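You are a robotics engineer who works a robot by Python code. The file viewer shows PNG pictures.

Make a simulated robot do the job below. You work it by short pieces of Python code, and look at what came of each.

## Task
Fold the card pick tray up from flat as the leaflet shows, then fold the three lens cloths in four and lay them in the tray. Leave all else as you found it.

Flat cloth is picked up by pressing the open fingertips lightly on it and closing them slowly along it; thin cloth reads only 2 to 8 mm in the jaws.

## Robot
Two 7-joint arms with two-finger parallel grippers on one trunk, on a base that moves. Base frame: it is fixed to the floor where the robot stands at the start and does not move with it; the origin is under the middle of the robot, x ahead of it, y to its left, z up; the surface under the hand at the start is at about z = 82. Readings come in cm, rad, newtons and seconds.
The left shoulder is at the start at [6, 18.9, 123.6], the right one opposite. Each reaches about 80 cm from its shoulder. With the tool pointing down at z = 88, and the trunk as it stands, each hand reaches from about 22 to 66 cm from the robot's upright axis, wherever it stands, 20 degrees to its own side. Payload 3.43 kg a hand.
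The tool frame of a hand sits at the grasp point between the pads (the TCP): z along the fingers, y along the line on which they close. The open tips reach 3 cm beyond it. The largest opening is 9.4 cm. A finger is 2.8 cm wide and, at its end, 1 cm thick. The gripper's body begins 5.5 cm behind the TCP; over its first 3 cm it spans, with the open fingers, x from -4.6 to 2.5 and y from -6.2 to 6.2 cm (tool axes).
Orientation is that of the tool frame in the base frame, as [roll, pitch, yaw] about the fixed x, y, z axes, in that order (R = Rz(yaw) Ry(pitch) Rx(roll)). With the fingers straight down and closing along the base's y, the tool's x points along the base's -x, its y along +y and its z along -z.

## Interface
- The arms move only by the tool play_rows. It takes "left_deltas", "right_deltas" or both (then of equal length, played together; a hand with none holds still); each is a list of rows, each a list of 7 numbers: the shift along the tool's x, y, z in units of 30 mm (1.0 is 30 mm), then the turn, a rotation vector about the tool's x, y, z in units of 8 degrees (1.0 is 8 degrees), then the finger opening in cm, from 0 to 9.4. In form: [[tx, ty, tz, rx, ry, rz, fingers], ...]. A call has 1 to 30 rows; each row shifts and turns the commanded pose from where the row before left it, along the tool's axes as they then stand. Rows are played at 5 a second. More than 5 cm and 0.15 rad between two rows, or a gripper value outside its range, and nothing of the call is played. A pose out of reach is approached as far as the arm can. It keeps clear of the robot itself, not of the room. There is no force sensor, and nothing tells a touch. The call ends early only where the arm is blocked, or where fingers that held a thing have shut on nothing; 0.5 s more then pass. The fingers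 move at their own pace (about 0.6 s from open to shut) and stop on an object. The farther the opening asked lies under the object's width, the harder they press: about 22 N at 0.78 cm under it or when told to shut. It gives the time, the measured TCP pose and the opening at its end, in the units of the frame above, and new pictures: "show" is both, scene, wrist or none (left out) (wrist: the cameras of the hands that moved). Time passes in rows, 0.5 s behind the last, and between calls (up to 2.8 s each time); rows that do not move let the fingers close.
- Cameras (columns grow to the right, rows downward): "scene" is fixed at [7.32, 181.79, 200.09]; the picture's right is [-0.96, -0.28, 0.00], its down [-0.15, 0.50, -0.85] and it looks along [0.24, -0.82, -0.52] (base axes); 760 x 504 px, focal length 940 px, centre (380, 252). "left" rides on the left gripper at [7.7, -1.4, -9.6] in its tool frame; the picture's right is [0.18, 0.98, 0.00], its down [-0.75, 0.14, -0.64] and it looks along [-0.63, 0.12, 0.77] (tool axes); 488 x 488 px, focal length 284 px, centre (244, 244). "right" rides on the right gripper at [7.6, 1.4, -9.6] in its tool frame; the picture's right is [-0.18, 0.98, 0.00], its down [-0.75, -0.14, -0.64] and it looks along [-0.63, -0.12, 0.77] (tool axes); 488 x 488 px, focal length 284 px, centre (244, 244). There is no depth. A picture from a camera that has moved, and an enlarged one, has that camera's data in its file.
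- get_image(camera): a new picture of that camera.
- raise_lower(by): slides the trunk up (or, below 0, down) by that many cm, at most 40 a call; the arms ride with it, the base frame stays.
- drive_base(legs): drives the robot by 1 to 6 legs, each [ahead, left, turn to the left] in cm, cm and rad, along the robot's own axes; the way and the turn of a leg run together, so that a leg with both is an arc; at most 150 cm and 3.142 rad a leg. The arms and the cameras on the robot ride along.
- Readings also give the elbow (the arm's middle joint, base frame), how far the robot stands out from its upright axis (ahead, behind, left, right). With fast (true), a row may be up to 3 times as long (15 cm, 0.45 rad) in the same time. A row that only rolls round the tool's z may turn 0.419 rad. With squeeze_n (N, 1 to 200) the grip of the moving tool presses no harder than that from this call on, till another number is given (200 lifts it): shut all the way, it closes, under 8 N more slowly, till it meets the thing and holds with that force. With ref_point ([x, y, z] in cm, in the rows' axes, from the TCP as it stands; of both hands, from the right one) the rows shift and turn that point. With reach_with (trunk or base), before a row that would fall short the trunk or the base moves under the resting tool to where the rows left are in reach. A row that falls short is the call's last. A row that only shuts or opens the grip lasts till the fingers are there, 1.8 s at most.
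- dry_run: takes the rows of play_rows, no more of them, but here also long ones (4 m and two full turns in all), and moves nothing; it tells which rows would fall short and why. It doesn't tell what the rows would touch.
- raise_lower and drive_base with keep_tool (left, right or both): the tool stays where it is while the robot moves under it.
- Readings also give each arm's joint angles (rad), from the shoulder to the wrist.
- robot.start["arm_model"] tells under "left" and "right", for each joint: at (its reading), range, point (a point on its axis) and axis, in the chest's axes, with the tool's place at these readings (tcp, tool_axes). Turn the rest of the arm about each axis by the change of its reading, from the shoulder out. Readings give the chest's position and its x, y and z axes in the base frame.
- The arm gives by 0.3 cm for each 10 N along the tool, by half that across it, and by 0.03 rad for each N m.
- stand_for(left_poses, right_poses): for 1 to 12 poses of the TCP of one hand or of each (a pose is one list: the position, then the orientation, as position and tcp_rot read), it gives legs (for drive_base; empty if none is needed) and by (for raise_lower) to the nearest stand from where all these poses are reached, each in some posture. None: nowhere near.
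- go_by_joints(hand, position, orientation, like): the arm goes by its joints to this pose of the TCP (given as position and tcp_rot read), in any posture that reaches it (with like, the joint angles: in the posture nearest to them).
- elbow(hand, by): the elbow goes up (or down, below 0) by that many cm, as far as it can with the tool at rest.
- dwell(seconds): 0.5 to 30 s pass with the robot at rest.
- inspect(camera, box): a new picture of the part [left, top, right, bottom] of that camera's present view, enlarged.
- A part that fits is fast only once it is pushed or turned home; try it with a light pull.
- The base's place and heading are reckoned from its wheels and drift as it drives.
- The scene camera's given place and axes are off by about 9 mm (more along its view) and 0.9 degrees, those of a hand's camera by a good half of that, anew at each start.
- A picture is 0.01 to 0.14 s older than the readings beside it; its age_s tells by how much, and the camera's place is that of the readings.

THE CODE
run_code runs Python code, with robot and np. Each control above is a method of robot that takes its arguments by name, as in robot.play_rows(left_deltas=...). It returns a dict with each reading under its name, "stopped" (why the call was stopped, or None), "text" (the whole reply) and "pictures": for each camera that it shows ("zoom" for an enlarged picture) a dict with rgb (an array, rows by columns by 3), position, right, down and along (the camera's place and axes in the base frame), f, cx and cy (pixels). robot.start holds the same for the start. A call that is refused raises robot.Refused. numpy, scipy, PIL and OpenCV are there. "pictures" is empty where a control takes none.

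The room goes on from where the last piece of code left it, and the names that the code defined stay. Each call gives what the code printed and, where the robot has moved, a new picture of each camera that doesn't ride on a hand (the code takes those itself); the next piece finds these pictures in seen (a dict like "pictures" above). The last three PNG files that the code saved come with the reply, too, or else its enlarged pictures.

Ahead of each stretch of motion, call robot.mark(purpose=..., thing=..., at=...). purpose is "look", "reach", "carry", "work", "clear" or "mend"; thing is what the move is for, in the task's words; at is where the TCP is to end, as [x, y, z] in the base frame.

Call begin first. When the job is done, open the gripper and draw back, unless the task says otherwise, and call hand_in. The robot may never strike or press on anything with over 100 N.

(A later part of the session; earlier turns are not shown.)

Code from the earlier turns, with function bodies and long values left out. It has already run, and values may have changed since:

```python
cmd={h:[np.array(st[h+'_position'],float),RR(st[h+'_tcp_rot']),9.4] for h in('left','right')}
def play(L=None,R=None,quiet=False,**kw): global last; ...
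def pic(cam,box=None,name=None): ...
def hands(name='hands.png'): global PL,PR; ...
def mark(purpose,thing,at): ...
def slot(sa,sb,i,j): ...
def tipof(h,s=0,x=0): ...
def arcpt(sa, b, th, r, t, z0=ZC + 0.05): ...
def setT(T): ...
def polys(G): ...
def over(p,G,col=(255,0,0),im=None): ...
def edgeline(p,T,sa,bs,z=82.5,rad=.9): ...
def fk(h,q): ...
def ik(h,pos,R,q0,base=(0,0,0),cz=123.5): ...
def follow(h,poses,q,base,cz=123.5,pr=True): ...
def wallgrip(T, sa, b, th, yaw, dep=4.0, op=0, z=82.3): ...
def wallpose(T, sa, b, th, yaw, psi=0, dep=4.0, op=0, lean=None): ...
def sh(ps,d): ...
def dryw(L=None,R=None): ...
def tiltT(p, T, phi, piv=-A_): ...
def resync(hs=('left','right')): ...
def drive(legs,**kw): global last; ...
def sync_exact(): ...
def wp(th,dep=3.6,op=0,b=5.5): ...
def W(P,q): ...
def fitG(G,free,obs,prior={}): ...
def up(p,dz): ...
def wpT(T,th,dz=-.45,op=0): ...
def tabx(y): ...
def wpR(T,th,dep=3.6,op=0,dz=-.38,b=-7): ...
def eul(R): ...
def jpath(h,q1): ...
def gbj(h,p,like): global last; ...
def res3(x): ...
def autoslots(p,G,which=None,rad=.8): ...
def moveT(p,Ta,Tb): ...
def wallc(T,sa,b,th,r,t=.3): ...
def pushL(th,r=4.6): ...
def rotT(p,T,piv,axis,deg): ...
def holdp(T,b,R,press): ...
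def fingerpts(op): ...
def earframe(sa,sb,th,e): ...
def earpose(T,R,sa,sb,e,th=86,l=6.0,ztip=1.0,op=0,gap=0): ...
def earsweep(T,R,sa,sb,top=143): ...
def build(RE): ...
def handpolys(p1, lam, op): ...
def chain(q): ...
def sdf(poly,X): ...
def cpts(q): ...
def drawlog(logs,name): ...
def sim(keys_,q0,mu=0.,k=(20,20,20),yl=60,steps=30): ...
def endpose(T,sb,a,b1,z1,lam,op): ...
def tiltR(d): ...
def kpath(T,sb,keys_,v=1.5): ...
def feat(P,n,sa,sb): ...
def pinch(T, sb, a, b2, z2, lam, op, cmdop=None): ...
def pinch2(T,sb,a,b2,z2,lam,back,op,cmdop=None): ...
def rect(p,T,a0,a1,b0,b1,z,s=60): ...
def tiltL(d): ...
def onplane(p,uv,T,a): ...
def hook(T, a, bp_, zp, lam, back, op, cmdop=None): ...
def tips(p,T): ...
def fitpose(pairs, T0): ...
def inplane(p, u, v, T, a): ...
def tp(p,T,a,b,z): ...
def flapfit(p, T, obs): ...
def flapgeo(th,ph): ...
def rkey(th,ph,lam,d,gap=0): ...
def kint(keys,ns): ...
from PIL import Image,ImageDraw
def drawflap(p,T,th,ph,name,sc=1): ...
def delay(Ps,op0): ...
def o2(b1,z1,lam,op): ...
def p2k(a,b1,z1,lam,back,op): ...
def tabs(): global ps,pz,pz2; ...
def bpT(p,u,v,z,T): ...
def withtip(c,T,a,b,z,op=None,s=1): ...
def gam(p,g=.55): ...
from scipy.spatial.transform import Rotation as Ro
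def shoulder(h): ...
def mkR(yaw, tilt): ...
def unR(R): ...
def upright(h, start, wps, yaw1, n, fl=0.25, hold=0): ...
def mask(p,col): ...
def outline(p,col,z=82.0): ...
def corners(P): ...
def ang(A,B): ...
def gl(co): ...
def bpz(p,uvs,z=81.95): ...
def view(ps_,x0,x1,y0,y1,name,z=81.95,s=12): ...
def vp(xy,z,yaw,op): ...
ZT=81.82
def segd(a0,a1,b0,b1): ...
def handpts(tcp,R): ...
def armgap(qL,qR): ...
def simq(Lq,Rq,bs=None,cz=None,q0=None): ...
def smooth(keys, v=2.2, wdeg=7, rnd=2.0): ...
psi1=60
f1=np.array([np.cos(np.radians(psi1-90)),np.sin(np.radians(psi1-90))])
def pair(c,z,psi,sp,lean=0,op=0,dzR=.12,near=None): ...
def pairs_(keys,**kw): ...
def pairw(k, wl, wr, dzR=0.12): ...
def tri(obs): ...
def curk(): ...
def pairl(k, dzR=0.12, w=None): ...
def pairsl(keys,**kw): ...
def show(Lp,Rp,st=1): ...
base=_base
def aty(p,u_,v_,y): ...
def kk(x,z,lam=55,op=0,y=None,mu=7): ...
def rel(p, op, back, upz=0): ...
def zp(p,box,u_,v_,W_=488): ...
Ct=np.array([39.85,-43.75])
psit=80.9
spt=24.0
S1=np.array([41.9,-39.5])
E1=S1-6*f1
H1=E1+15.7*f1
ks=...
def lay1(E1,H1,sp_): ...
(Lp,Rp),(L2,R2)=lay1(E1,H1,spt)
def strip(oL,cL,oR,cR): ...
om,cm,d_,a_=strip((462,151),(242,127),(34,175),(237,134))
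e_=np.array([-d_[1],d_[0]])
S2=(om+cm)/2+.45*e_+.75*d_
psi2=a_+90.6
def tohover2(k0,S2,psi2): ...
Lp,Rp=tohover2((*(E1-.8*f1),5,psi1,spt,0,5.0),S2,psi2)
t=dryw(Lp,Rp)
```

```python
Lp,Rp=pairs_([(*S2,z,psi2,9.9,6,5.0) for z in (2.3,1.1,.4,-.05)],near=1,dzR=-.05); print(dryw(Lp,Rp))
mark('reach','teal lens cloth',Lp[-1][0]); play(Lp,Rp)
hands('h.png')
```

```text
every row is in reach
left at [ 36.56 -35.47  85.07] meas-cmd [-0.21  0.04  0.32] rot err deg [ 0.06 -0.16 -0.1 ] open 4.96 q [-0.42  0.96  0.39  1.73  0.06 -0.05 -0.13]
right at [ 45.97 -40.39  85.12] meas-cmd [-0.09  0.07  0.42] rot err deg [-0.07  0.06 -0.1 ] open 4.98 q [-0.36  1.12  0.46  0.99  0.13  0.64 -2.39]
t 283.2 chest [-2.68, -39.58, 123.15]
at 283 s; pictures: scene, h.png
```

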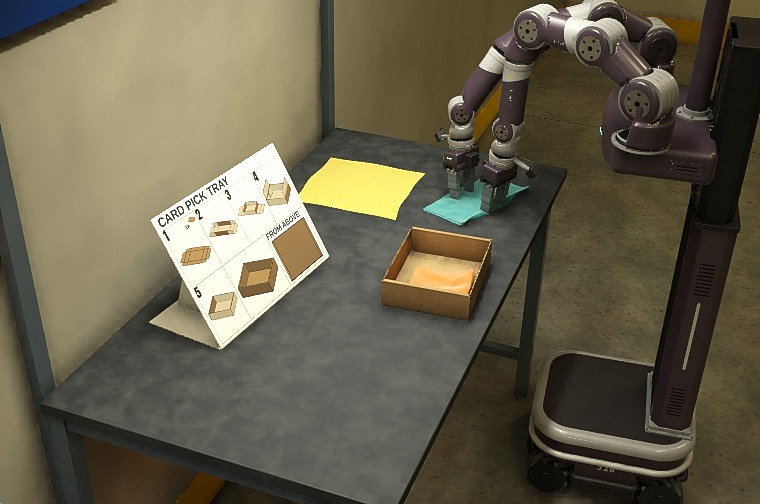

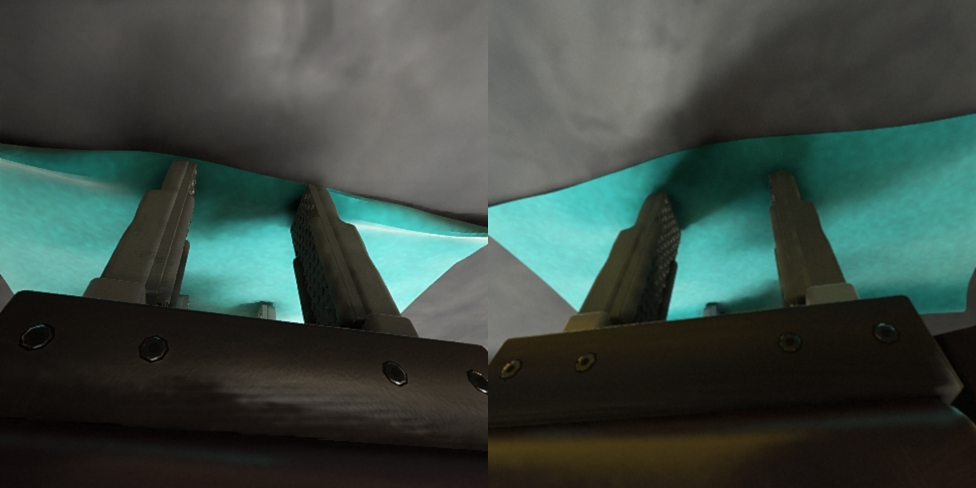

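```python
a=pic('left',[160,130,350,240]); Image.fromarray(gam(a,.7)).save('z.png')
s2=pic('scene',[440,180,520,230],'s2.png')
```

```text
at 283 s; pictures: z.png, s2.png
```

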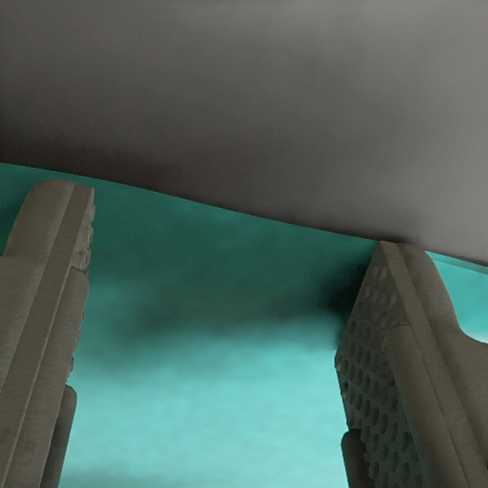

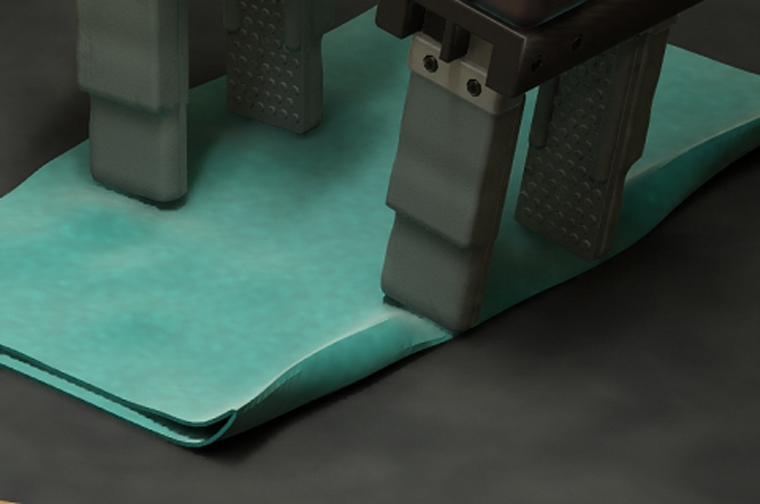

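```python
ops=[4.4,3.8,3.2,2.5,1.9,1.3,0]
Lp,Rp=pairs_([(*S2,-.05+.012*i,psi2,9.9,6,o) for i,o in enumerate(ops)],near=1,dzR=-.02)
mark('work','teal lens cloth',Lp[-1][0]); play(Lp,Rp)
hands('h.png')
s2=pic('scene',[410,160,540,240],'s2.png')
```

```text
left at [ 36.65 -35.42  85.05] meas-cmd [-0.12  0.09  0.22] rot err deg [-0.    0.33 -0.02] open 0.51 q [-0.42  0.96  0.39  1.73 -0.04 -0.04 -0.04]
right at [ 45.97 -40.42  85.13] meas-cmd [-0.09  0.04  0.32] rot err deg [-0.28 -0.09  0.03] open 1.09 q [-0.36  1.12  0.46  1.    0.12  0.64 -2.38]
t 290.9 chest [-2.64, -39.58, 123.12]
at 291 s; pictures: scene, h.png, s2.png
```

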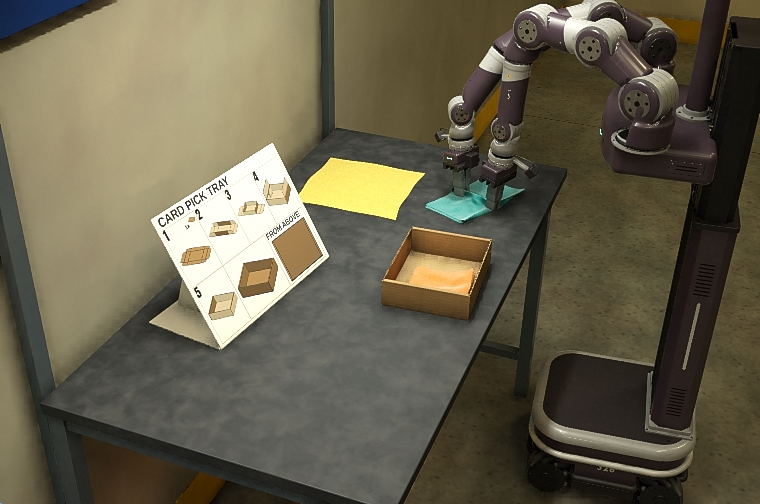

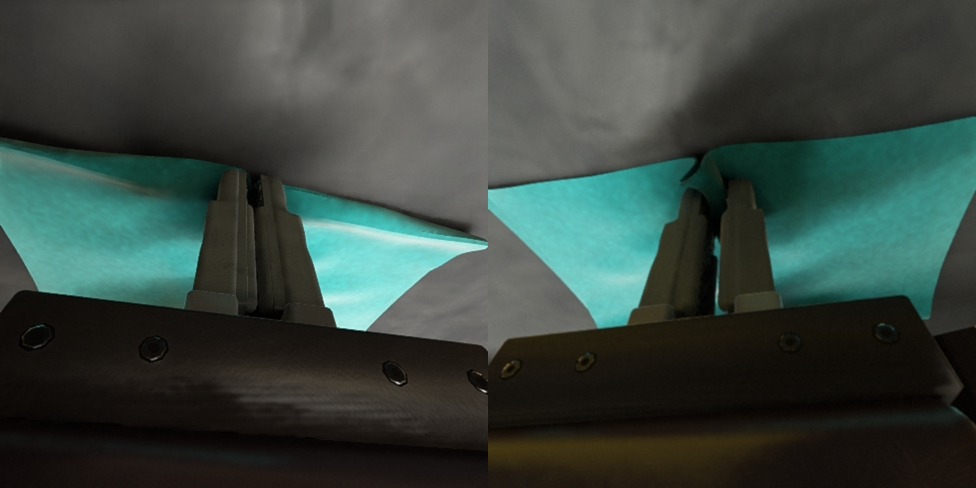

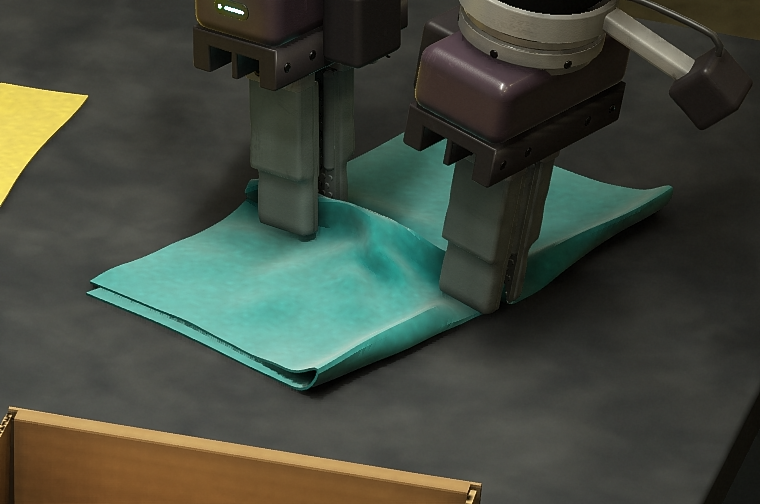

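```python
Lp,Rp=pairs_([(*S2,z,psi2,9.9,6,0) for z in (.3,.55,1.0,2,3.4,5,6.5)],near=1,dzR=.1)
mark('work','teal lens cloth',Lp[-1][0]); play(Lp,Rp)
hands('h.png')
s2=pic('scene',[410,150,540,240],'s2.png')
```

```text
left at [ 36.68 -35.43  91.43] meas-cmd [-0.09  0.08  0.13] rot err deg [-0.    0.33 -0.02] open 0.51 q [-0.42  0.78  0.35  1.87  0.02  0.05 -0.09]
right at [ 45.98 -40.39  91.6 ] meas-cmd [-0.08  0.07  0.2 ] rot err deg [-0.23  0.01  0.03] open 1.09 q [-0.36  0.93  0.47  1.12  0.12  0.7  -2.37]
t 292.9 chest [-2.56, -39.55, 123.12]
at 293 s; pictures: scene, h.png, s2.png
```

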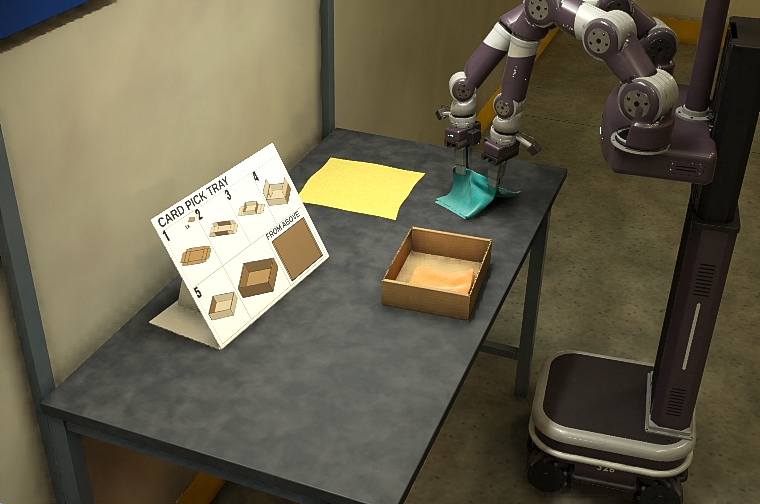

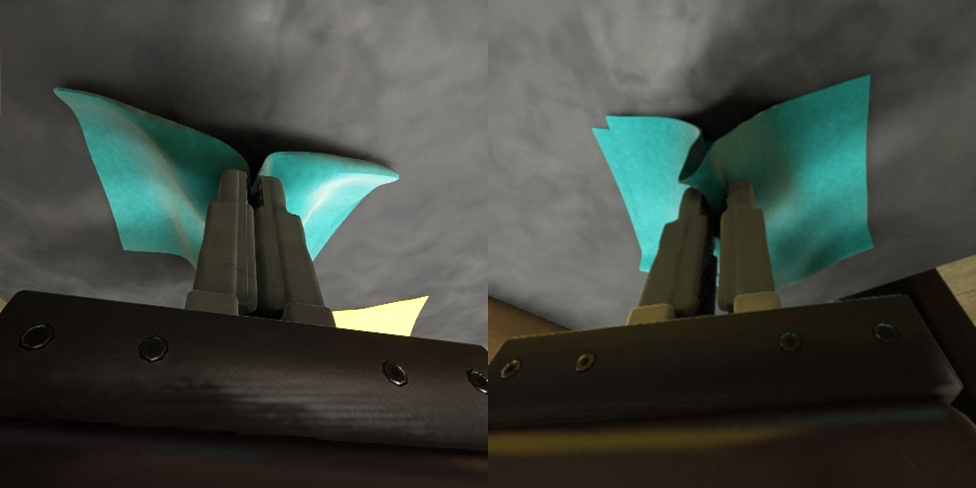

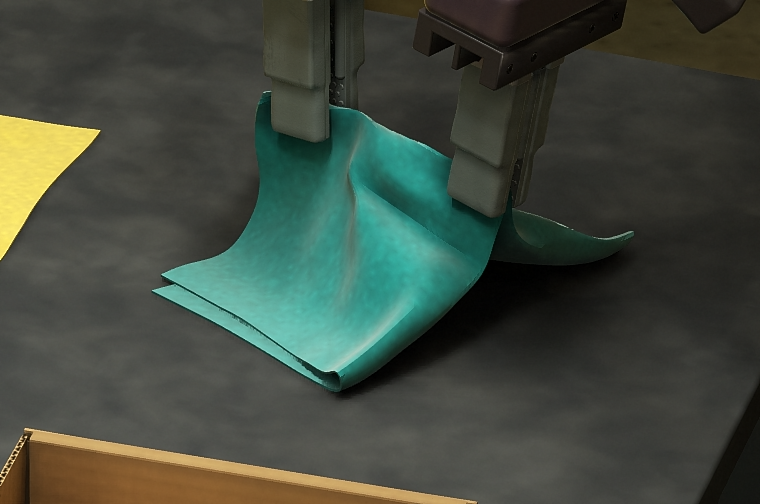

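```python
def lift2(S2,psi2,xr=48.5):
    bx,by,_=base(); C2=np.array([bx+xr,by])
    ks=smooth([(*S2,6.5,psi2,9.9,6,0),(*S2,13.5,psi2,9.9,6,0),(*(S2+(C2-S2)*.25),17,135,9.9,6,0),(*C2,21,89.5,9.95,5.5,0)],v=2.2,wdeg=7,rnd=1.5)
    P_=[pairw(k,np.clip((psi2-k[3])/35,0,1),1) for k in ks]; return [p[0] for p in P_],[p[1] for p in P_]
Lp,Rp=lift2(S2,psi2); t=dryw(Lp,Rp); print(t); show(Lp,Rp,3)
if 'every row' in t:
    mark('work','teal lens cloth',Lp[-1][0]); play(Lp,Rp)
    hands('h.png')
    s2=pic('scene',[400,90,540,220],'s2.png')
```

```text
every row is in reach
min gaps 5.3 2.7 5.0 ikerr 0.0
L [[0.01, 0.09], [0.0, 0.26], [0.07, 0.43], [0.14, 0.59], [0.13, 0.77]]
R [[0.12, 0.74], [0.11, 0.85], [0.13, 0.87], [0.13, 0.84], [0.13, 0.81]]
left at [ 45.66 -34.38 105.95] meas-cmd [-0.16  0.05  0.14] rot err deg [-0.12 -0.03 -0.17] open 0.5 q [-0.27  0.66  0.13  1.63  0.15  0.7  -1.42]
right at [ 45.63 -44.87 106.14] meas-cmd [-0.09  0.08  0.21] rot err deg [0.23 0.03 0.43] open 1.09 q [-0.26  0.48  0.46  1.42  0.14  0.75 -1.4 ]
t 296.2 chest [-2.6, -39.56, 123.12]
at 297 s; pictures: scene, h.png, s2.png
```

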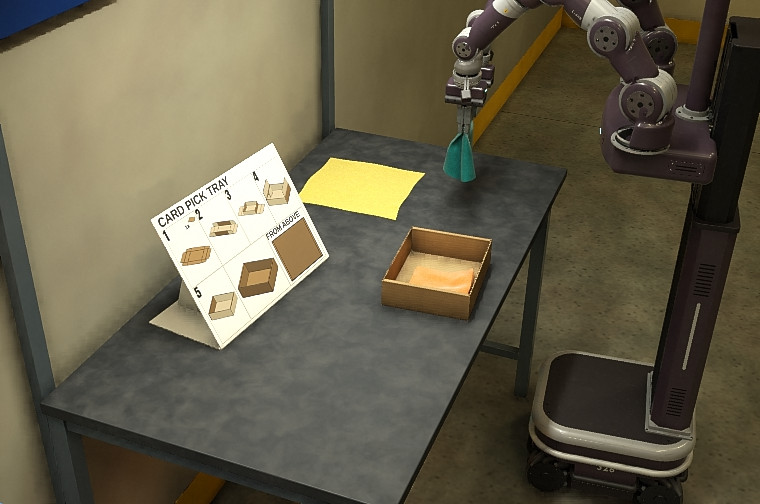

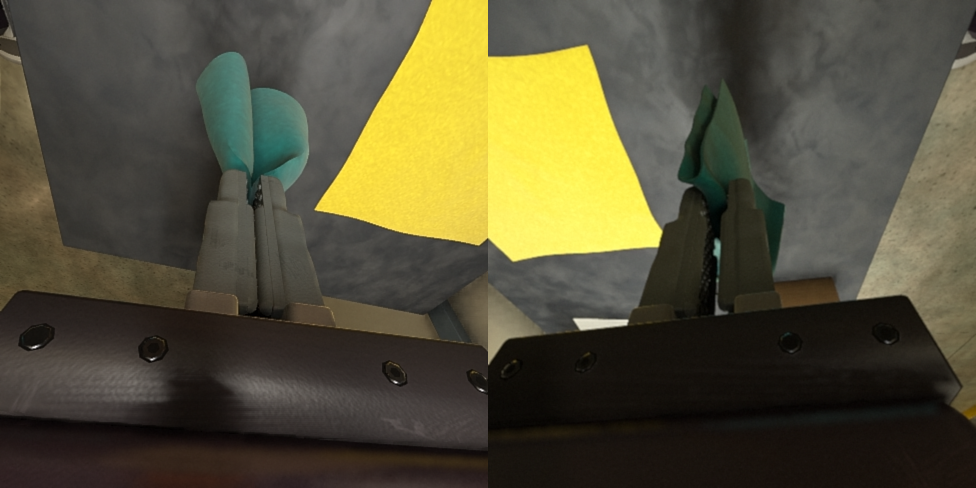

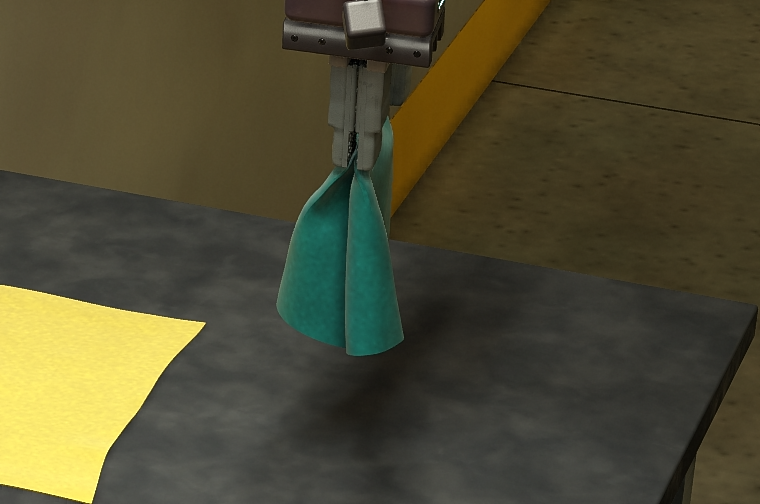

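```python
a=pic('left',[170,40,340,210]); b=pic('right',[150,60,310,220])
Image.fromarray(np.hstack([gam(a,.7),gam(b,.5)])).save('z.png')
s2=pic('scene',[432,120,492,190]); Image.fromarray(gam(s2,.7)).save('s2.png')
```

```text
at 300 s; pictures: z.png, s2.png
```

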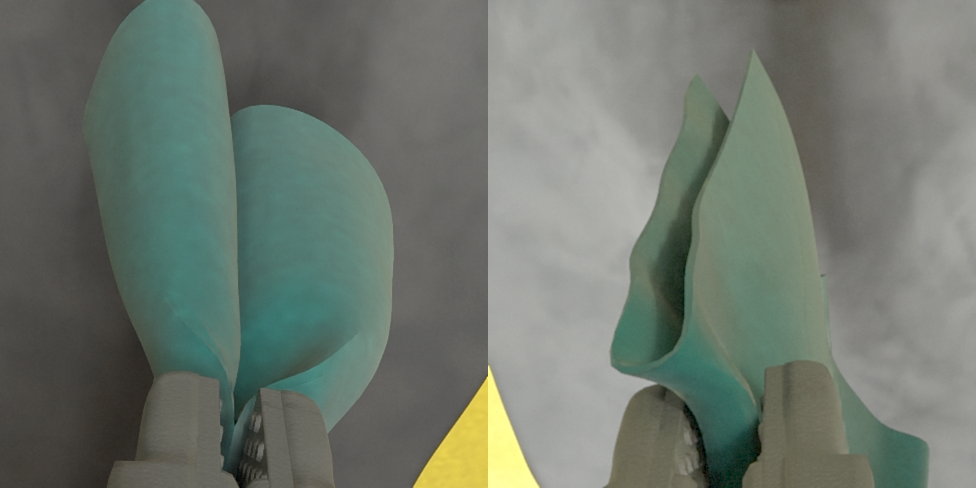

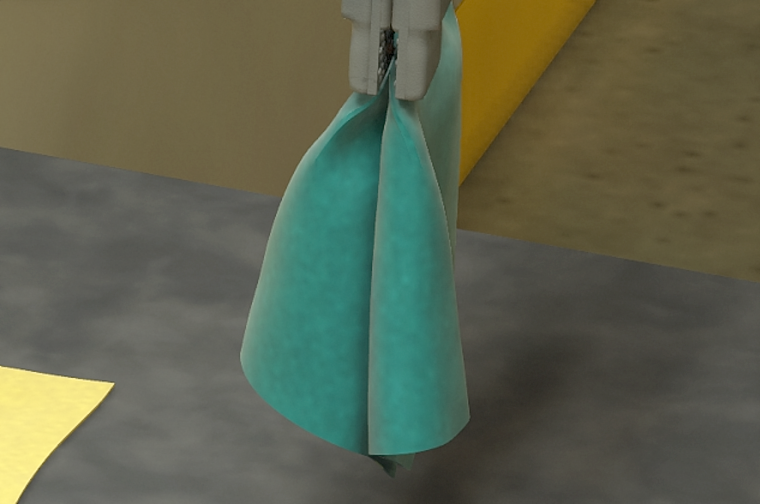

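```python
for y in (-32,-35,-38,-41,-44): print(y,'tip',aty(s2,390,475,y),'near hem',aty(s2,400,453,y),'far hem',aty(s2,243,360,y))
print('near hem',tri([(s2,400,454),(a,175,0)]),'far hem',tri([(s2,310,432),(a,300,112)]))
for y in (-46,-47,-48): print('R near corner',aty(b,752-488,50,y),'R far',aty(b,696-488,73,y))
s3=pic('scene',[452,170,476,188]); Image.fromarray(gam(s3,.6)).save('s3.png')
hands('h.png')
```

```text
-32 tip [ 45.2  -32.     6.81] near hem [ 44.89 -32.     7.75] far hem [ 50.8  -32.    10.54]
-35 tip [ 45.73 -35.     5.25] near hem [ 45.42 -35.     6.2 ] far hem [ 51.41 -35.     9.03]
-38 tip [ 46.26 -38.     3.69] near hem [ 45.95 -38.     4.65] far hem [ 52.01 -38.     7.52]
-41 tip [ 46.79 -41.     2.13] near hem [ 46.47 -41.     3.11] far hem [ 52.62 -41.     6.01]
-44 tip [ 47.32 -44.     0.57] near hem [ 47.   -44.     1.56] far hem [ 53.23 -44.     4.5 ]
near hem [ 44.12 -30.64   8.5 ] far hem [ 47.8  -32.67   7.72]
R near corner [ 45.34 -46.     4.23] R far [ 47.   -46.     5.28]
R near corner [ 45.14 -47.     8.06] R far [ 46.57 -47.     8.98]
R near corner [ 44.93 -48.    11.9 ] R far [ 46.14 -48.    12.68]
at 303 s; pictures: s3.png, h.png
```

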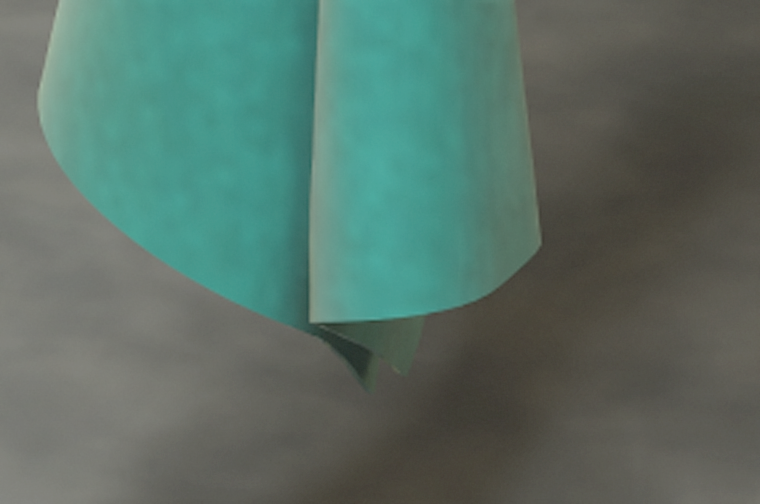

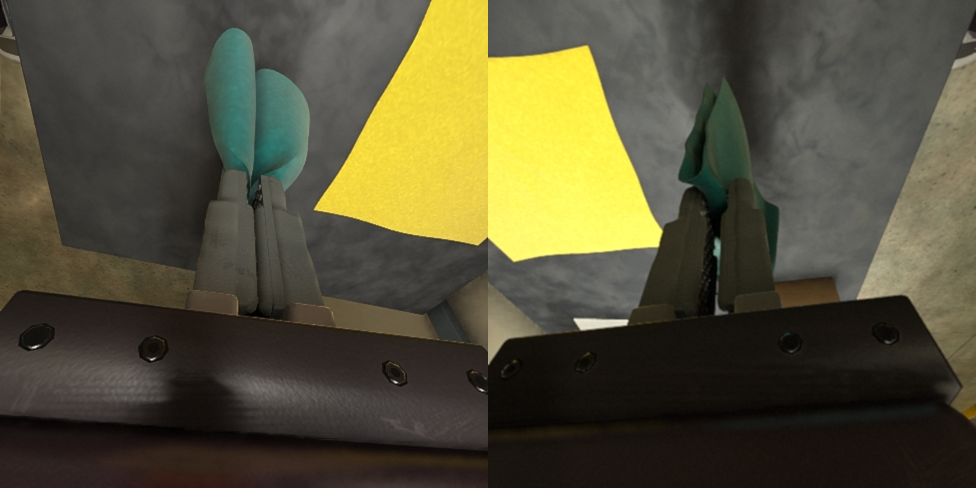

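```python
def tiltp(PLt,tau,psi=89.5,sp=9.95,mu=5.5,lam=0,opR=0,deep=0,along=0,opL=0,muR=None):
    # left fingertip at PLt (x,y,z above table); fold line tilted by tau so that the right end is lower
    e=np.array([np.cos(np.radians(psi)),np.sin(np.radians(psi)),0]); f=np.array([e[1],-e[0],0])
    Q=Ro.from_rotvec(np.cross([0,0,-1.],f)*np.radians(lam)).as_matrix()@Ro.from_rotvec(f*np.radians(tau)).as_matrix()
    RL=Q@mkR(psi-180,-mu*e[:2]); RR2=Q@mkR(psi,(mu if muR is None else muR)*e[:2])
    tl=np.array([PLt[0],PLt[1],ZT+PLt[2]]); tr=tl+Q@(-(sp-along)*e+np.array([0,0,.12-deep]))
    return [tl-3*RL[:,2],RL,opL],[tr-3*RR2[:,2],RR2,opR]
tl0=cmd['left'][0]+3*cmd['left'][1][:,2]-[0,0,ZT]; print(np.round(tl0,2),[np.round(p[0],2) for p in tiltp(tl0,0)],np.round(cmd['right'][0],2))
for P1,tau,lam in (((38,-24,22),50,0),((36,-24,22),55,0),((38,-22,22),55,10),((41,-22,22),55,20),((34,-20,22),60,0)):
    ks=kint([(*tl0,0,0),(*P1,tau,lam)],[9]); P_=[tiltp(k[:3],k[3],lam=k[4]) for k in ks]; Lq=[p[0] for p in P_]; Rq=[p[1] for p in P_]
    print(P1,tau,lam,dryw(Lq,Rq)[:160]); show(Lq,Rq,4)
print(np.round(Rq[-1][0]+3*Rq[-1][1][:,2]-[0,0,ZT],1),np.round(Rq[-1][1][:,2],2))
```

```text
[ 45.81 -34.72  21.  ] [array([ 45.82, -34.43, 105.81]), array([ 45.72, -44.95, 105.93])] [ 45.72 -44.95 105.93]
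(38, -24, 22) 50 0 left hand would fall short: row 8, 9 (row 8: joint 6 at its end (1 is at the shoulder); short by 0.9 cm and 0.07 rad; another posture of the arm reaches the las
min gaps 4.9 2.7 5.0 ikerr 1.81
L [[-0.0, 0.75], [-0.45, 0.94], [-0.83, 0.94]]
R [[0.29, 0.71], [1.03, 0.67], [1.64, 0.93]]
(36, -24, 22) 55 0 left hand would fall short: row 7, 8, 9 (row 7: joint 6 at its end (1 is at the shoulder); short by 0.5 cm and 0.035 rad; another posture of the arm reaches the
min gaps 4.8 2.7 5.0 ikerr 2.74
L [[-0.01, 0.75], [-0.49, 0.94], [-0.88, 0.94]]
R [[0.31, 0.7], [1.14, 0.69], [1.57, 0.94]]
(38, -22, 22) 55 10 left hand would fall short: row 9 (row 9: joint 6 at its end (1 is at the shoulder); short by 1.4 cm and 0.105 rad; another posture of the arm reaches the last 
min gaps 4.0 2.7 5.0 ikerr 1.65
L [[-0.02, 0.72], [-0.59, 0.86], [-1.03, 0.94]]
R [[0.31, 0.68], [1.24, 0.63], [1.65, 0.94]]
(41, -22, 22) 55 20 left hand would fall short: row 9 (row 9: joint 6 at its end (1 is at the shoulder); short by 1.1 cm and 0.105 rad; another posture of the arm reaches the last 
min gaps 4.0 2.7 5.0 ikerr 1.55
L [[-0.03, 0.7], [-0.69, 0.8], [-1.16, 0.94]]
R [[0.31, 0.66], [1.33, 0.59], [1.74, 0.93]]
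(34, -20, 22) 60 0 left hand would fall short: row 7, 8, 9 (row 7: joint 6 at its end (1 is at the shoulder); short by 0.5 cm and 0.035 rad; another posture of the arm reaches the
min gaps 4.2 2.7 5.0 ikerr 2.77
L [[-0.03, 0.74], [-0.55, 0.94], [-0.99, 0.94]]
R [[0.32, 0.69], [1.27, 0.69], [1.75, 0.94]]
[ 34.  -25.1  13.4] [ 0.01  0.91 -0.41]
at 305 s; pictures: scene
```

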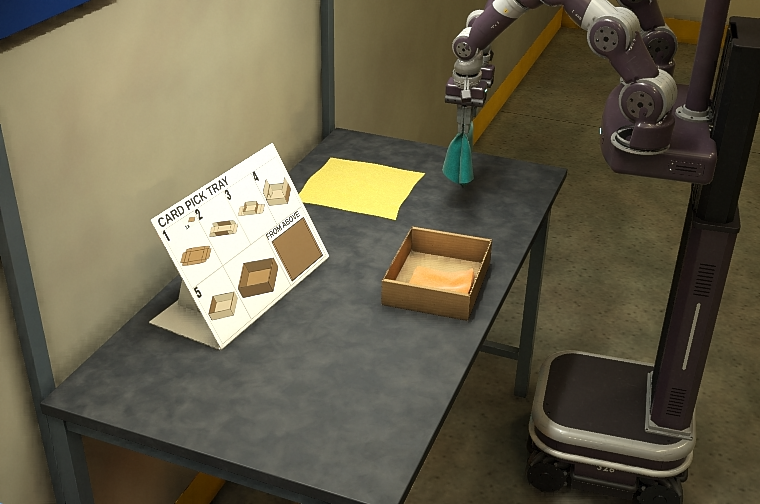

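```python
def tiltp(PLt,tau,lam=0,w=1,psi=89.5,sp=9.95,mu=5.5,opR=0,deep=0,along=0,opL=0):
    e=np.array([np.cos(np.radians(psi)),np.sin(np.radians(psi)),0]); f=np.array([e[1],-e[0],0])
    Qt=Ro.from_rotvec(f*np.radians(tau)).as_matrix(); Ql=Ro.from_rotvec(np.cross([0,0,-1.],f)*np.radians(lam)).as_matrix()
    tl=np.array([PLt[0],PLt[1],ZT+PLt[2]]); tr=tl+Qt@(-(sp-along)*e+np.array([0,0,.12])); out=[]
    for h,s,yaw,tip,op,dp in (('left',1,psi-180,tl,opL,0),('right',-1,psi,tr,opR,deep)):
        r=tip[:2]-shoulder(h); mi=np.degrees(np.arctan(np.sin(np.radians(lam))*(-s*(r@e[:2]))/(r@f[:2])))
        R=Qt@Ql@mkR(yaw,-s*(w*mu+(1-w)*mi)*e[:2]); out.append([tip+Qt@np.array([0,0,-dp])-3*R[:,2],R,op])
    return out
def tl_(ks,**kw): P_=[tiltp(k[:3],k[3],k[4],k[5],**kw) for k in ks]; return [p[0] for p in P_],[p[1] for p in P_]
for P1,tau,lam in (((42,-27,22),50,20),((42,-24,22),55,15),((40,-24,22),55,10)):
    K=[(*tl0,0,0,1),(45,-34.5,21.2,0,7,.3),(44,-34,21.4,0,14,0),(42.5,-33,21.8,0,34,0),(42,-31.5,22,12,36,1),(*P1,tau,lam,1)]
    ks=kint(K,[1,1,3,2,7]); Lq,Rq=tl_(ks)
    print(P1,tau,lam,dryw(Lq,Rq)[:160]); show(Lq,Rq,1)
```

```text
(42, -27, 22) 50 20 left hand would fall short: row 12, 13, 14 (row 12: joint 7 at its end (1 is at the shoulder); short by 0.4 cm and 0.105 rad; another posture of the arm reaches
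min gaps 4.2 1.9 3.8 ikerr 2.96
L [[0.04, 0.54], [0.0, 0.35], [0.0, 0.15], [-0.01, -0.05], [-0.0, -0.27], [0.54, -0.33], [0.9, -0.42], [1.21, -0.43], [1.48, -0.48], [1.68, -0.56], [1.7, -0.64], [1.72, -0.72], [1.74, -0.81], [1.77, -0.89]]
R [[0.03, 0.59], [0.0, 0.38], [0.0, 0.18], [-0.02, -0.04], [-0.0, -0.26], [-0.03, -0.37], [0.02, -0.45], [-0.22, -0.5], [-0.41, -0.57], [-0.56, -0.65], [-0.69, -0.73], [-0.8, -0.81], [-0.89, -0.89], [-0.96, -0.98]]
(42, -24, 22) 55 15 left hand would fall short: row 11, 12, 13, 14 (row 11: joint 7 at its end (1 is at the shoulder); short by 0.5 cm and 0.087 rad; another posture of the arm rea
min gaps 3.8 1.9 3.8 ikerr 4.01
L [[0.04, 0.54], [0.0, 0.35], [0.0, 0.15], [-0.01, -0.05], [-0.0, -0.27], [0.54, -0.33], [0.9, -0.42], [1.25, -0.43], [1.55, -0.49], [1.67, -0.57], [1.69, -0.67], [1.71, -0.76], [1.74, -0.86], [1.77, -0.96]]
R [[0.03, 0.59], [0.0, 0.38], [0.0, 0.18], [-0.02, -0.04], [-0.0, -0.26], [-0.03, -0.37], [0.02, -0.45], [-0.25, -0.5], [-0.46, -0.57], [-0.64, -0.65], [-0.78, -0.74], [-0.89, -0.83], [-0.98, -0.92], [-1.05, -1.02]]
(40, -24, 22) 55 10 left hand would fall short: row 11, 12, 13, 14 (row 11: joint 7 at its end (1 is at the shoulder); short by 0.7 cm and 0.122 rad; another posture of the arm rea
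min gaps 4.1 1.9 3.8 ikerr 4.73
L [[0.04, 0.54], [0.0, 0.35], [0.0, 0.15], [-0.01, -0.05], [-0.0, -0.27], [0.54, -0.33], [0.9, -0.42], [1.28, -0.42], [1.61, -0.48], [1.7, -0.57], [1.73, -0.67], [1.77, -0.76], [1.81, -0.86], [1.85, -0.96]]
R [[0.03, 0.59], [0.0, 0.38], [0.0, 0.18], [-0.02, -0.04], [-0.0, -0.26], [-0.03, -0.37], [0.02, -0.45], [-0.27, -0.49], [-0.51, -0.55], [-0.7, -0.63], [-0.86, -0.72], [-0.98, -0.82], [-1.08, -0.92], [-1.16, -1.02]]
at 305 s; pictures: scene
```

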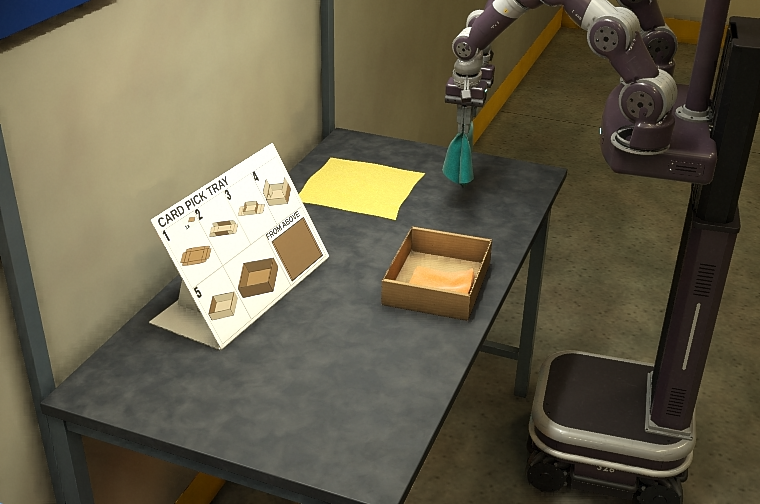

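```python
for P1,tau,lam in (((40,-30,22),50,32),((37,-30,22),50,27),((35,-31,22),50,22),((35,-33,22),55,24),((33,-33,22),55,18)):
    K=[(*tl0,0,0,1),(45,-34.5,21.2,0,7,.3),(43.5,-34,21.4,0,14,0),(41,-33.5,21.8,0,32,0),(39.5,-33,22,12,34,1),(*P1,tau,lam,1)]
    ks=kint(K,[1,1,3,2,6]); Lq,Rq=tl_(ks)
    print(P1,tau,lam,dryw(Lq,Rq)[:160]); o=simq(Lq,Rq); print(np.round(o[-1][0],2),np.round(o[-1][1],2),[min(armgap(*x[:2])[0][0] for x in o)])
```

```text
(40, -30, 22) 50 32 every row is in reach
[-0.75  0.68  0.15  2.09  1.76 -0.93 -2.98] [-0.22  0.67  0.75  1.89 -0.65 -1.22 -0.51] [np.float64(2.4)]
(37, -30, 22) 50 27 every row is in reach
[-0.8   0.84 -0.21  2.31  1.87 -0.92 -2.98] [-0.2   0.65  0.75  1.95 -0.74 -1.2  -0.51] [np.float64(2.6)]
(35, -31, 22) 50 22 left hand would fall short: row 12, 13 (row 12: joint 7 at its end (1 is at the shoulder); short by 0.3 cm and 0.052 rad; another posture of the arm reaches the
[-0.85  0.84 -0.21  2.31  1.98 -0.92 -2.98] [-0.13  0.63  0.74  1.99 -0.88 -1.16 -0.48] [np.float64(3.6)]
(35, -33, 22) 55 24 left hand would fall short: row 12, 13 (row 12: joint 7 at its end (1 is at the shoulder); short by 0.5 cm and 0.087 rad; another posture of the arm reaches the
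[-0.93  0.91 -0.21  2.24  2.01 -1.02 -2.98] [-0.05  0.73  0.75  1.96 -0.95 -1.27 -0.53] [np.float64(3.2)]
(33, -33, 22) 55 18 left hand would fall short: row 11, 12, 13 (row 11: joint 7 at its end (1 is at the shoulder); short by 0.5 cm and 0.07 rad; another posture of the arm reaches 
[-0.95  0.91 -0.21  2.25  2.11 -1.02 -2.98] [-0.01  0.71  0.74  1.97 -1.08 -1.21 -0.48] [np.float64(3.5)]
at 305 s; pictures: scene
```

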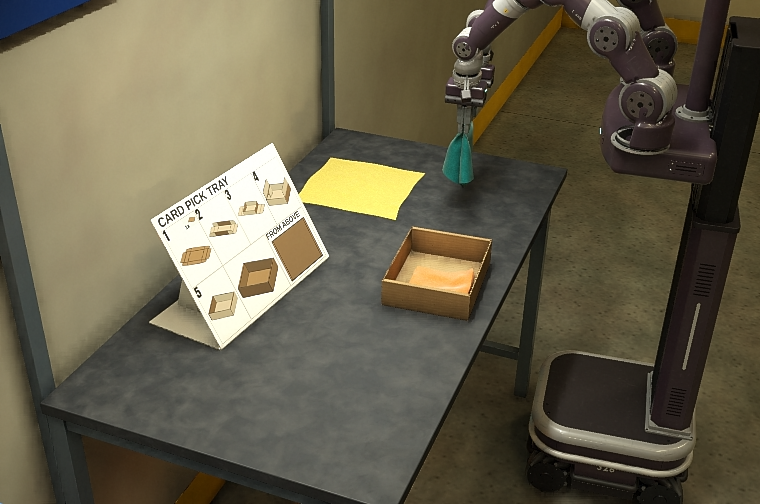

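```python
K=[(*tl0,0,0,1),(45,-34.5,21.2,0,7,.3),(43.5,-34,21.4,0,14,0),(41.5,-33.5,21.8,0,33,0),(40.5,-32.5,22,12,38,1),(40,-29,22,50,40,1)]
ks=kint(K,[1,1,3,2,7]); Lp,Rp=tl_(ks); t=dryw(Lp,Rp); print(t); show(Lp,Rp,2)
if 'every row' in t:
    mark('mend','teal lens cloth',Lp[-1][0]); play(Lp,Rp)
    hands('h.png')
    s2=pic('scene',[420,120,560,230],'s2.png')
```

```text
every row is in reach
min gaps 2.0 1.9 3.8 ikerr 0.0
L [[0.04, 0.54], [0.0, 0.15], [-0.0, -0.26], [0.88, -0.49], [1.2, -0.6], [1.4, -0.74], [1.52, -0.88]]
R [[0.03, 0.59], [0.0, 0.17], [-0.0, -0.25], [0.05, -0.55], [-0.19, -0.8], [-0.31, -1.04], [-0.37, -1.27]]
left at [ 37.98 -30.44 105.66] meas-cmd [-0.09  0.11  0.15] rot err deg [-0.04  0.25 -0.31] open 0.46 q [-0.76  0.65  0.19  2.21  1.49 -0.96 -2.73]
right at [ 38.03 -37.28  97.66] meas-cmd [0.02 0.13 0.13] rot err deg [0.12 0.16 0.  ] open 1.04 q [-0.36  0.42  1.19  1.63 -0.41 -1.23 -0.51]
t 308.5 chest [-2.71, -39.61, 123.11]
at 309 s; pictures: scene, h.png, s2.png
```

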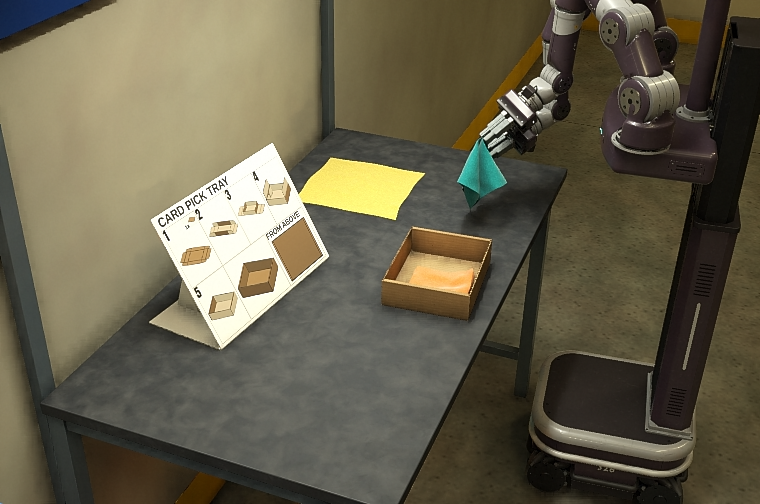

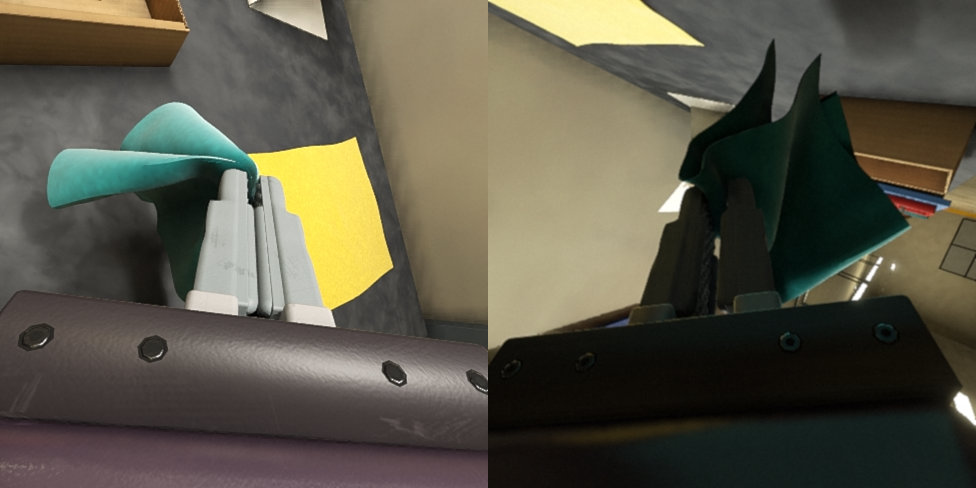

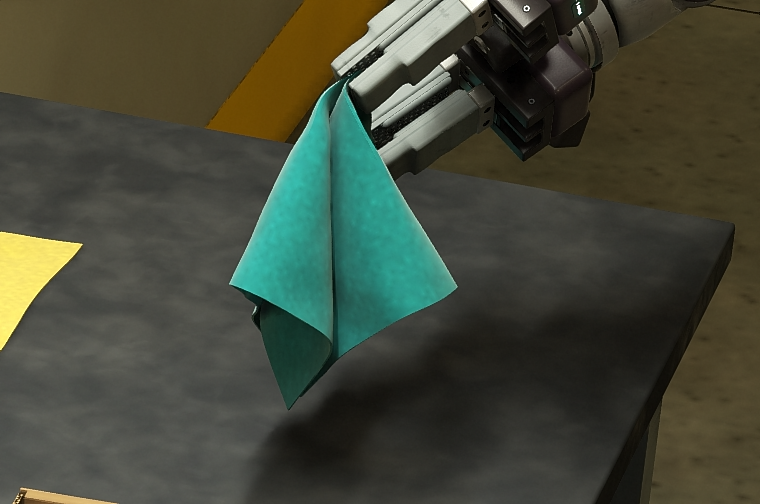

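```python
a=pic('left',[30,80,290,340]); b=pic('right',[170,20,450,300])
Image.fromarray(np.hstack([gam(a,.7),gam(b,.45)])).save('z.png')
s2=pic('scene',[440,130,530,220]); Image.fromarray(gam(s2,.7)).save('s2.png')
```

```text
at 310 s; pictures: z.png, s2.png
```

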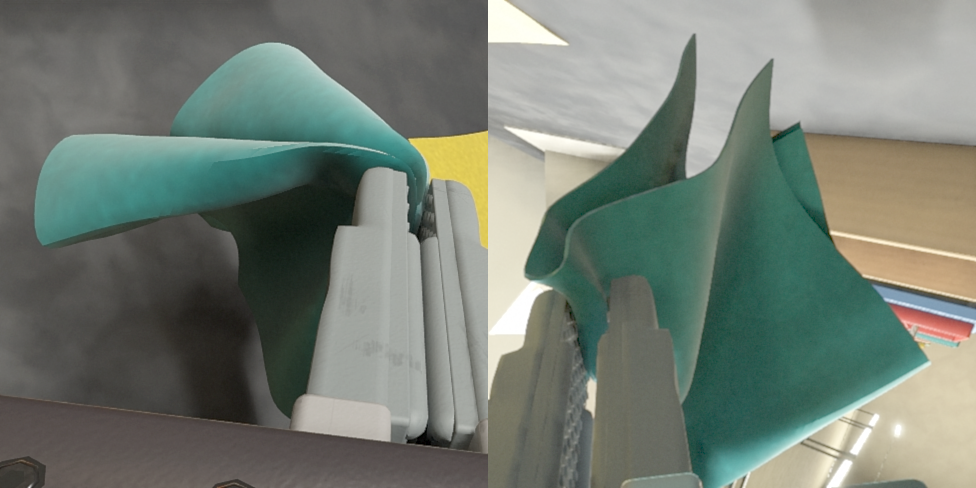

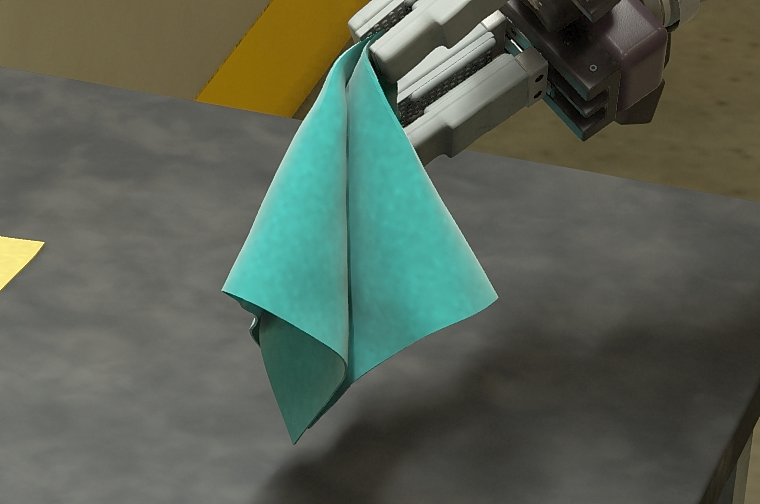

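```python
def raypts(p,u_,v_):
    o=np.array(p['position'],float); d=np.array(p['along'])+(u_-p['cx'])/p['f']*np.array(p['right'])+(v_-p['cy'])/p['f']*np.array(p['down']); return o,d/np.linalg.norm(d)
def tri2(obs):
    A=np.zeros((3,3)); b_=np.zeros(3); rs=[raypts(*x) for x in obs]
    for o,d in rs: M=np.eye(3)-np.outer(d,d); A+=M; b_+=M@o
    X=np.linalg.solve(A,b_); return np.round(X-[0,0,ZT],2),round(float(np.linalg.norm(np.cross(X-rs[0][0],rs[0][1]))),2)
print('B',tri2([(b,802-488,125),(s2,294,443)]),'near cone',tri2([(b,928-488,364),(s2,497,297)]),tri2([(a,40,243),(s2,497,297)]))
apex=np.array([40,-29,22+ZT])
for nm,uv in (('A near',(772-488,59)),('A far',(695-488,34)),('B',(802-488,125))):
    o,d=raypts(b,*uv); print(nm,[(np.round(o+t_*d-[0,0,ZT],1).tolist(),round(float(np.linalg.norm(o+t_*d-apex)),1)) for t_ in (16,19,22,25,28)])
```

```text
B (array([ 41.39, -23.47,   4.8 ]), 0.39) near cone (array([ 33.  , -23.85,  13.38]), 0.36) (array([ 33.13, -24.98,  12.95]), 0.34)
A near [([37.9, -33.9, 6.7], 16.2), ([39.2, -31.4, 5.5], 16.7), ([40.5, -29.0, 4.4], 17.6), ([41.8, -26.5, 3.3], 19.0), ([43.2, -24.1, 2.1], 20.7)]
A far [([39.7, -35.0, 6.6], 16.6), ([41.3, -32.8, 5.4], 17.1), ([42.9, -30.6, 4.2], 18.1), ([44.6, -28.4, 3.1], 19.5), ([46.2, -26.1, 1.9], 21.2)]
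B [([36.9, -32.9, 7.9], 15.0), ([38.1, -30.3, 7.0], 15.2), ([39.2, -27.7, 6.1], 16.0), ([40.4, -25.1, 5.2], 17.3), ([41.5, -22.4, 4.3], 19.0)]
at 310 s; pictures: none, as the robot has not moved
```

```python
PA=(40,-29,22)
def rp(tau,lam,op,deep=0,along=0,dx=0):
    p_=tiltp(PA,tau,lam,1,opR=op,deep=deep,along=along)[1]; p_[0]=p_[0]+np.array([dx,0,0]); return p_
Rp=[rp(50,l,0) for l in (33,26,19,12)]+[rp(50,12,3.0,.2),rp(50,12,5.5,1.0),rp(50,12,5.5,2.0)]
Lp=[cmd['left']]*len(Rp); t=dryw(Lp,Rp); print(t); show(Lp,Rp,2)
if 'every row' in t:
    mark('mend','teal lens cloth',Rp[-1][0]); play(None,Rp)
def look3(bl=[30,60,310,340],br=[150,20,450,320],bs=[440,130,530,220]):
    global a,b,s2
    a=pic('left',bl); b=pic('right',br)
    Image.fromarray(np.hstack([gam(a,.7),gam(b,.45)])).save('z.png')
    s2=pic('scene',bs); Image.fromarray(gam(s2,.7)).save('s2.png')
look3()
```

```text
every row is in reach
min gaps 3.5 2.7 5.0 ikerr 0.0
L [[1.51, -0.96], [1.54, -0.96], [1.56, -0.96], [1.56, -0.96]]
R [[-0.6, -1.17], [-1.01, -1.0], [-1.24, -0.95], [-1.19, -0.95]]
left at [ 37.99 -30.46 105.66] meas-cmd [-0.08  0.09  0.15] rot err deg [-0.04  0.25 -0.31] open 0.46 q [-0.76  0.64  0.19  2.21  1.49 -0.96 -2.73]
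right at [ 39.29 -36.27  96.81] meas-cmd [-0.02  0.1   0.16] rot err deg [-0.07 -0.01  0.07] open 5.5 q [-0.17  0.59  0.87  1.54 -1.22 -0.93 -0.01]
t 311.5 chest [-2.68, -39.63, 123.11]
at 312 s; pictures: scene, z.png, s2.png
```

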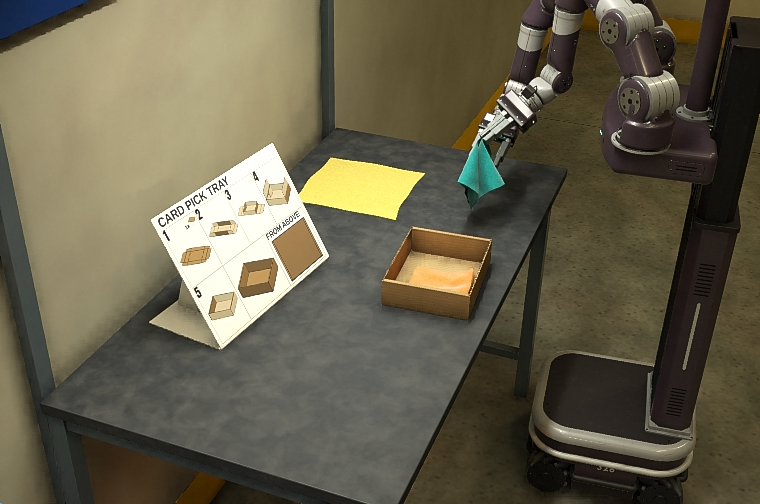

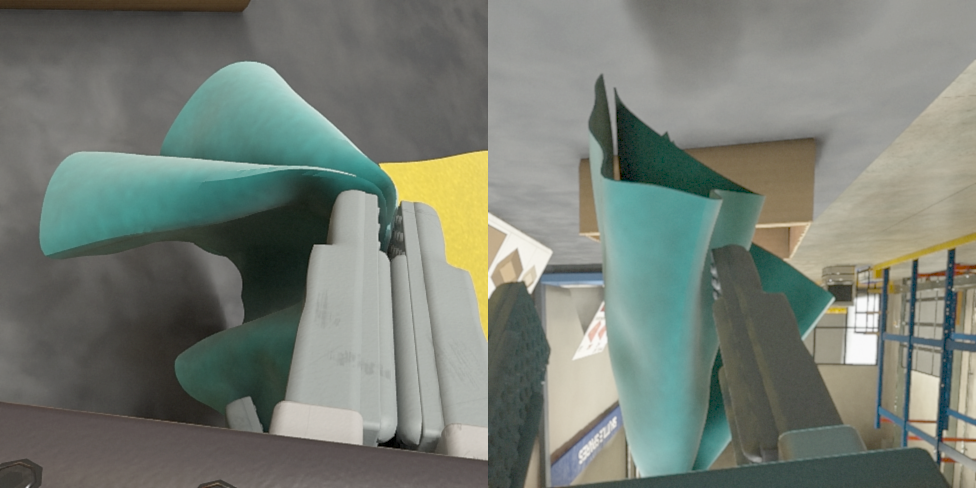

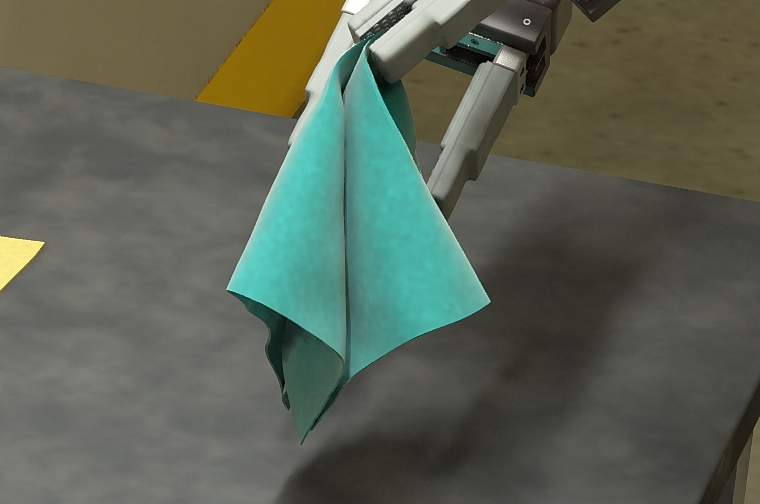

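```python
look3()
s3=pic('scene',[455,180,491,216]); Image.fromarray(gam(s3,.6)).save('s3.png')
print('A1',tri2([(b,600-488,75),(s2,289,410)]),'A2',tri2([(b,616-488,88),(s2,289,410)]),'B',tri2([(b,667-488,133),(s2,302,444)]))
```

```text
A1 (array([ 42.72, -28.65,   3.76]), 0.21) A2 (array([ 42.44, -27.91,   4.08]), 0.39) B (array([ 41.06, -23.92,   4.67]), 0.38)
at 312 s; pictures: z.png, s2.png, s3.png
```

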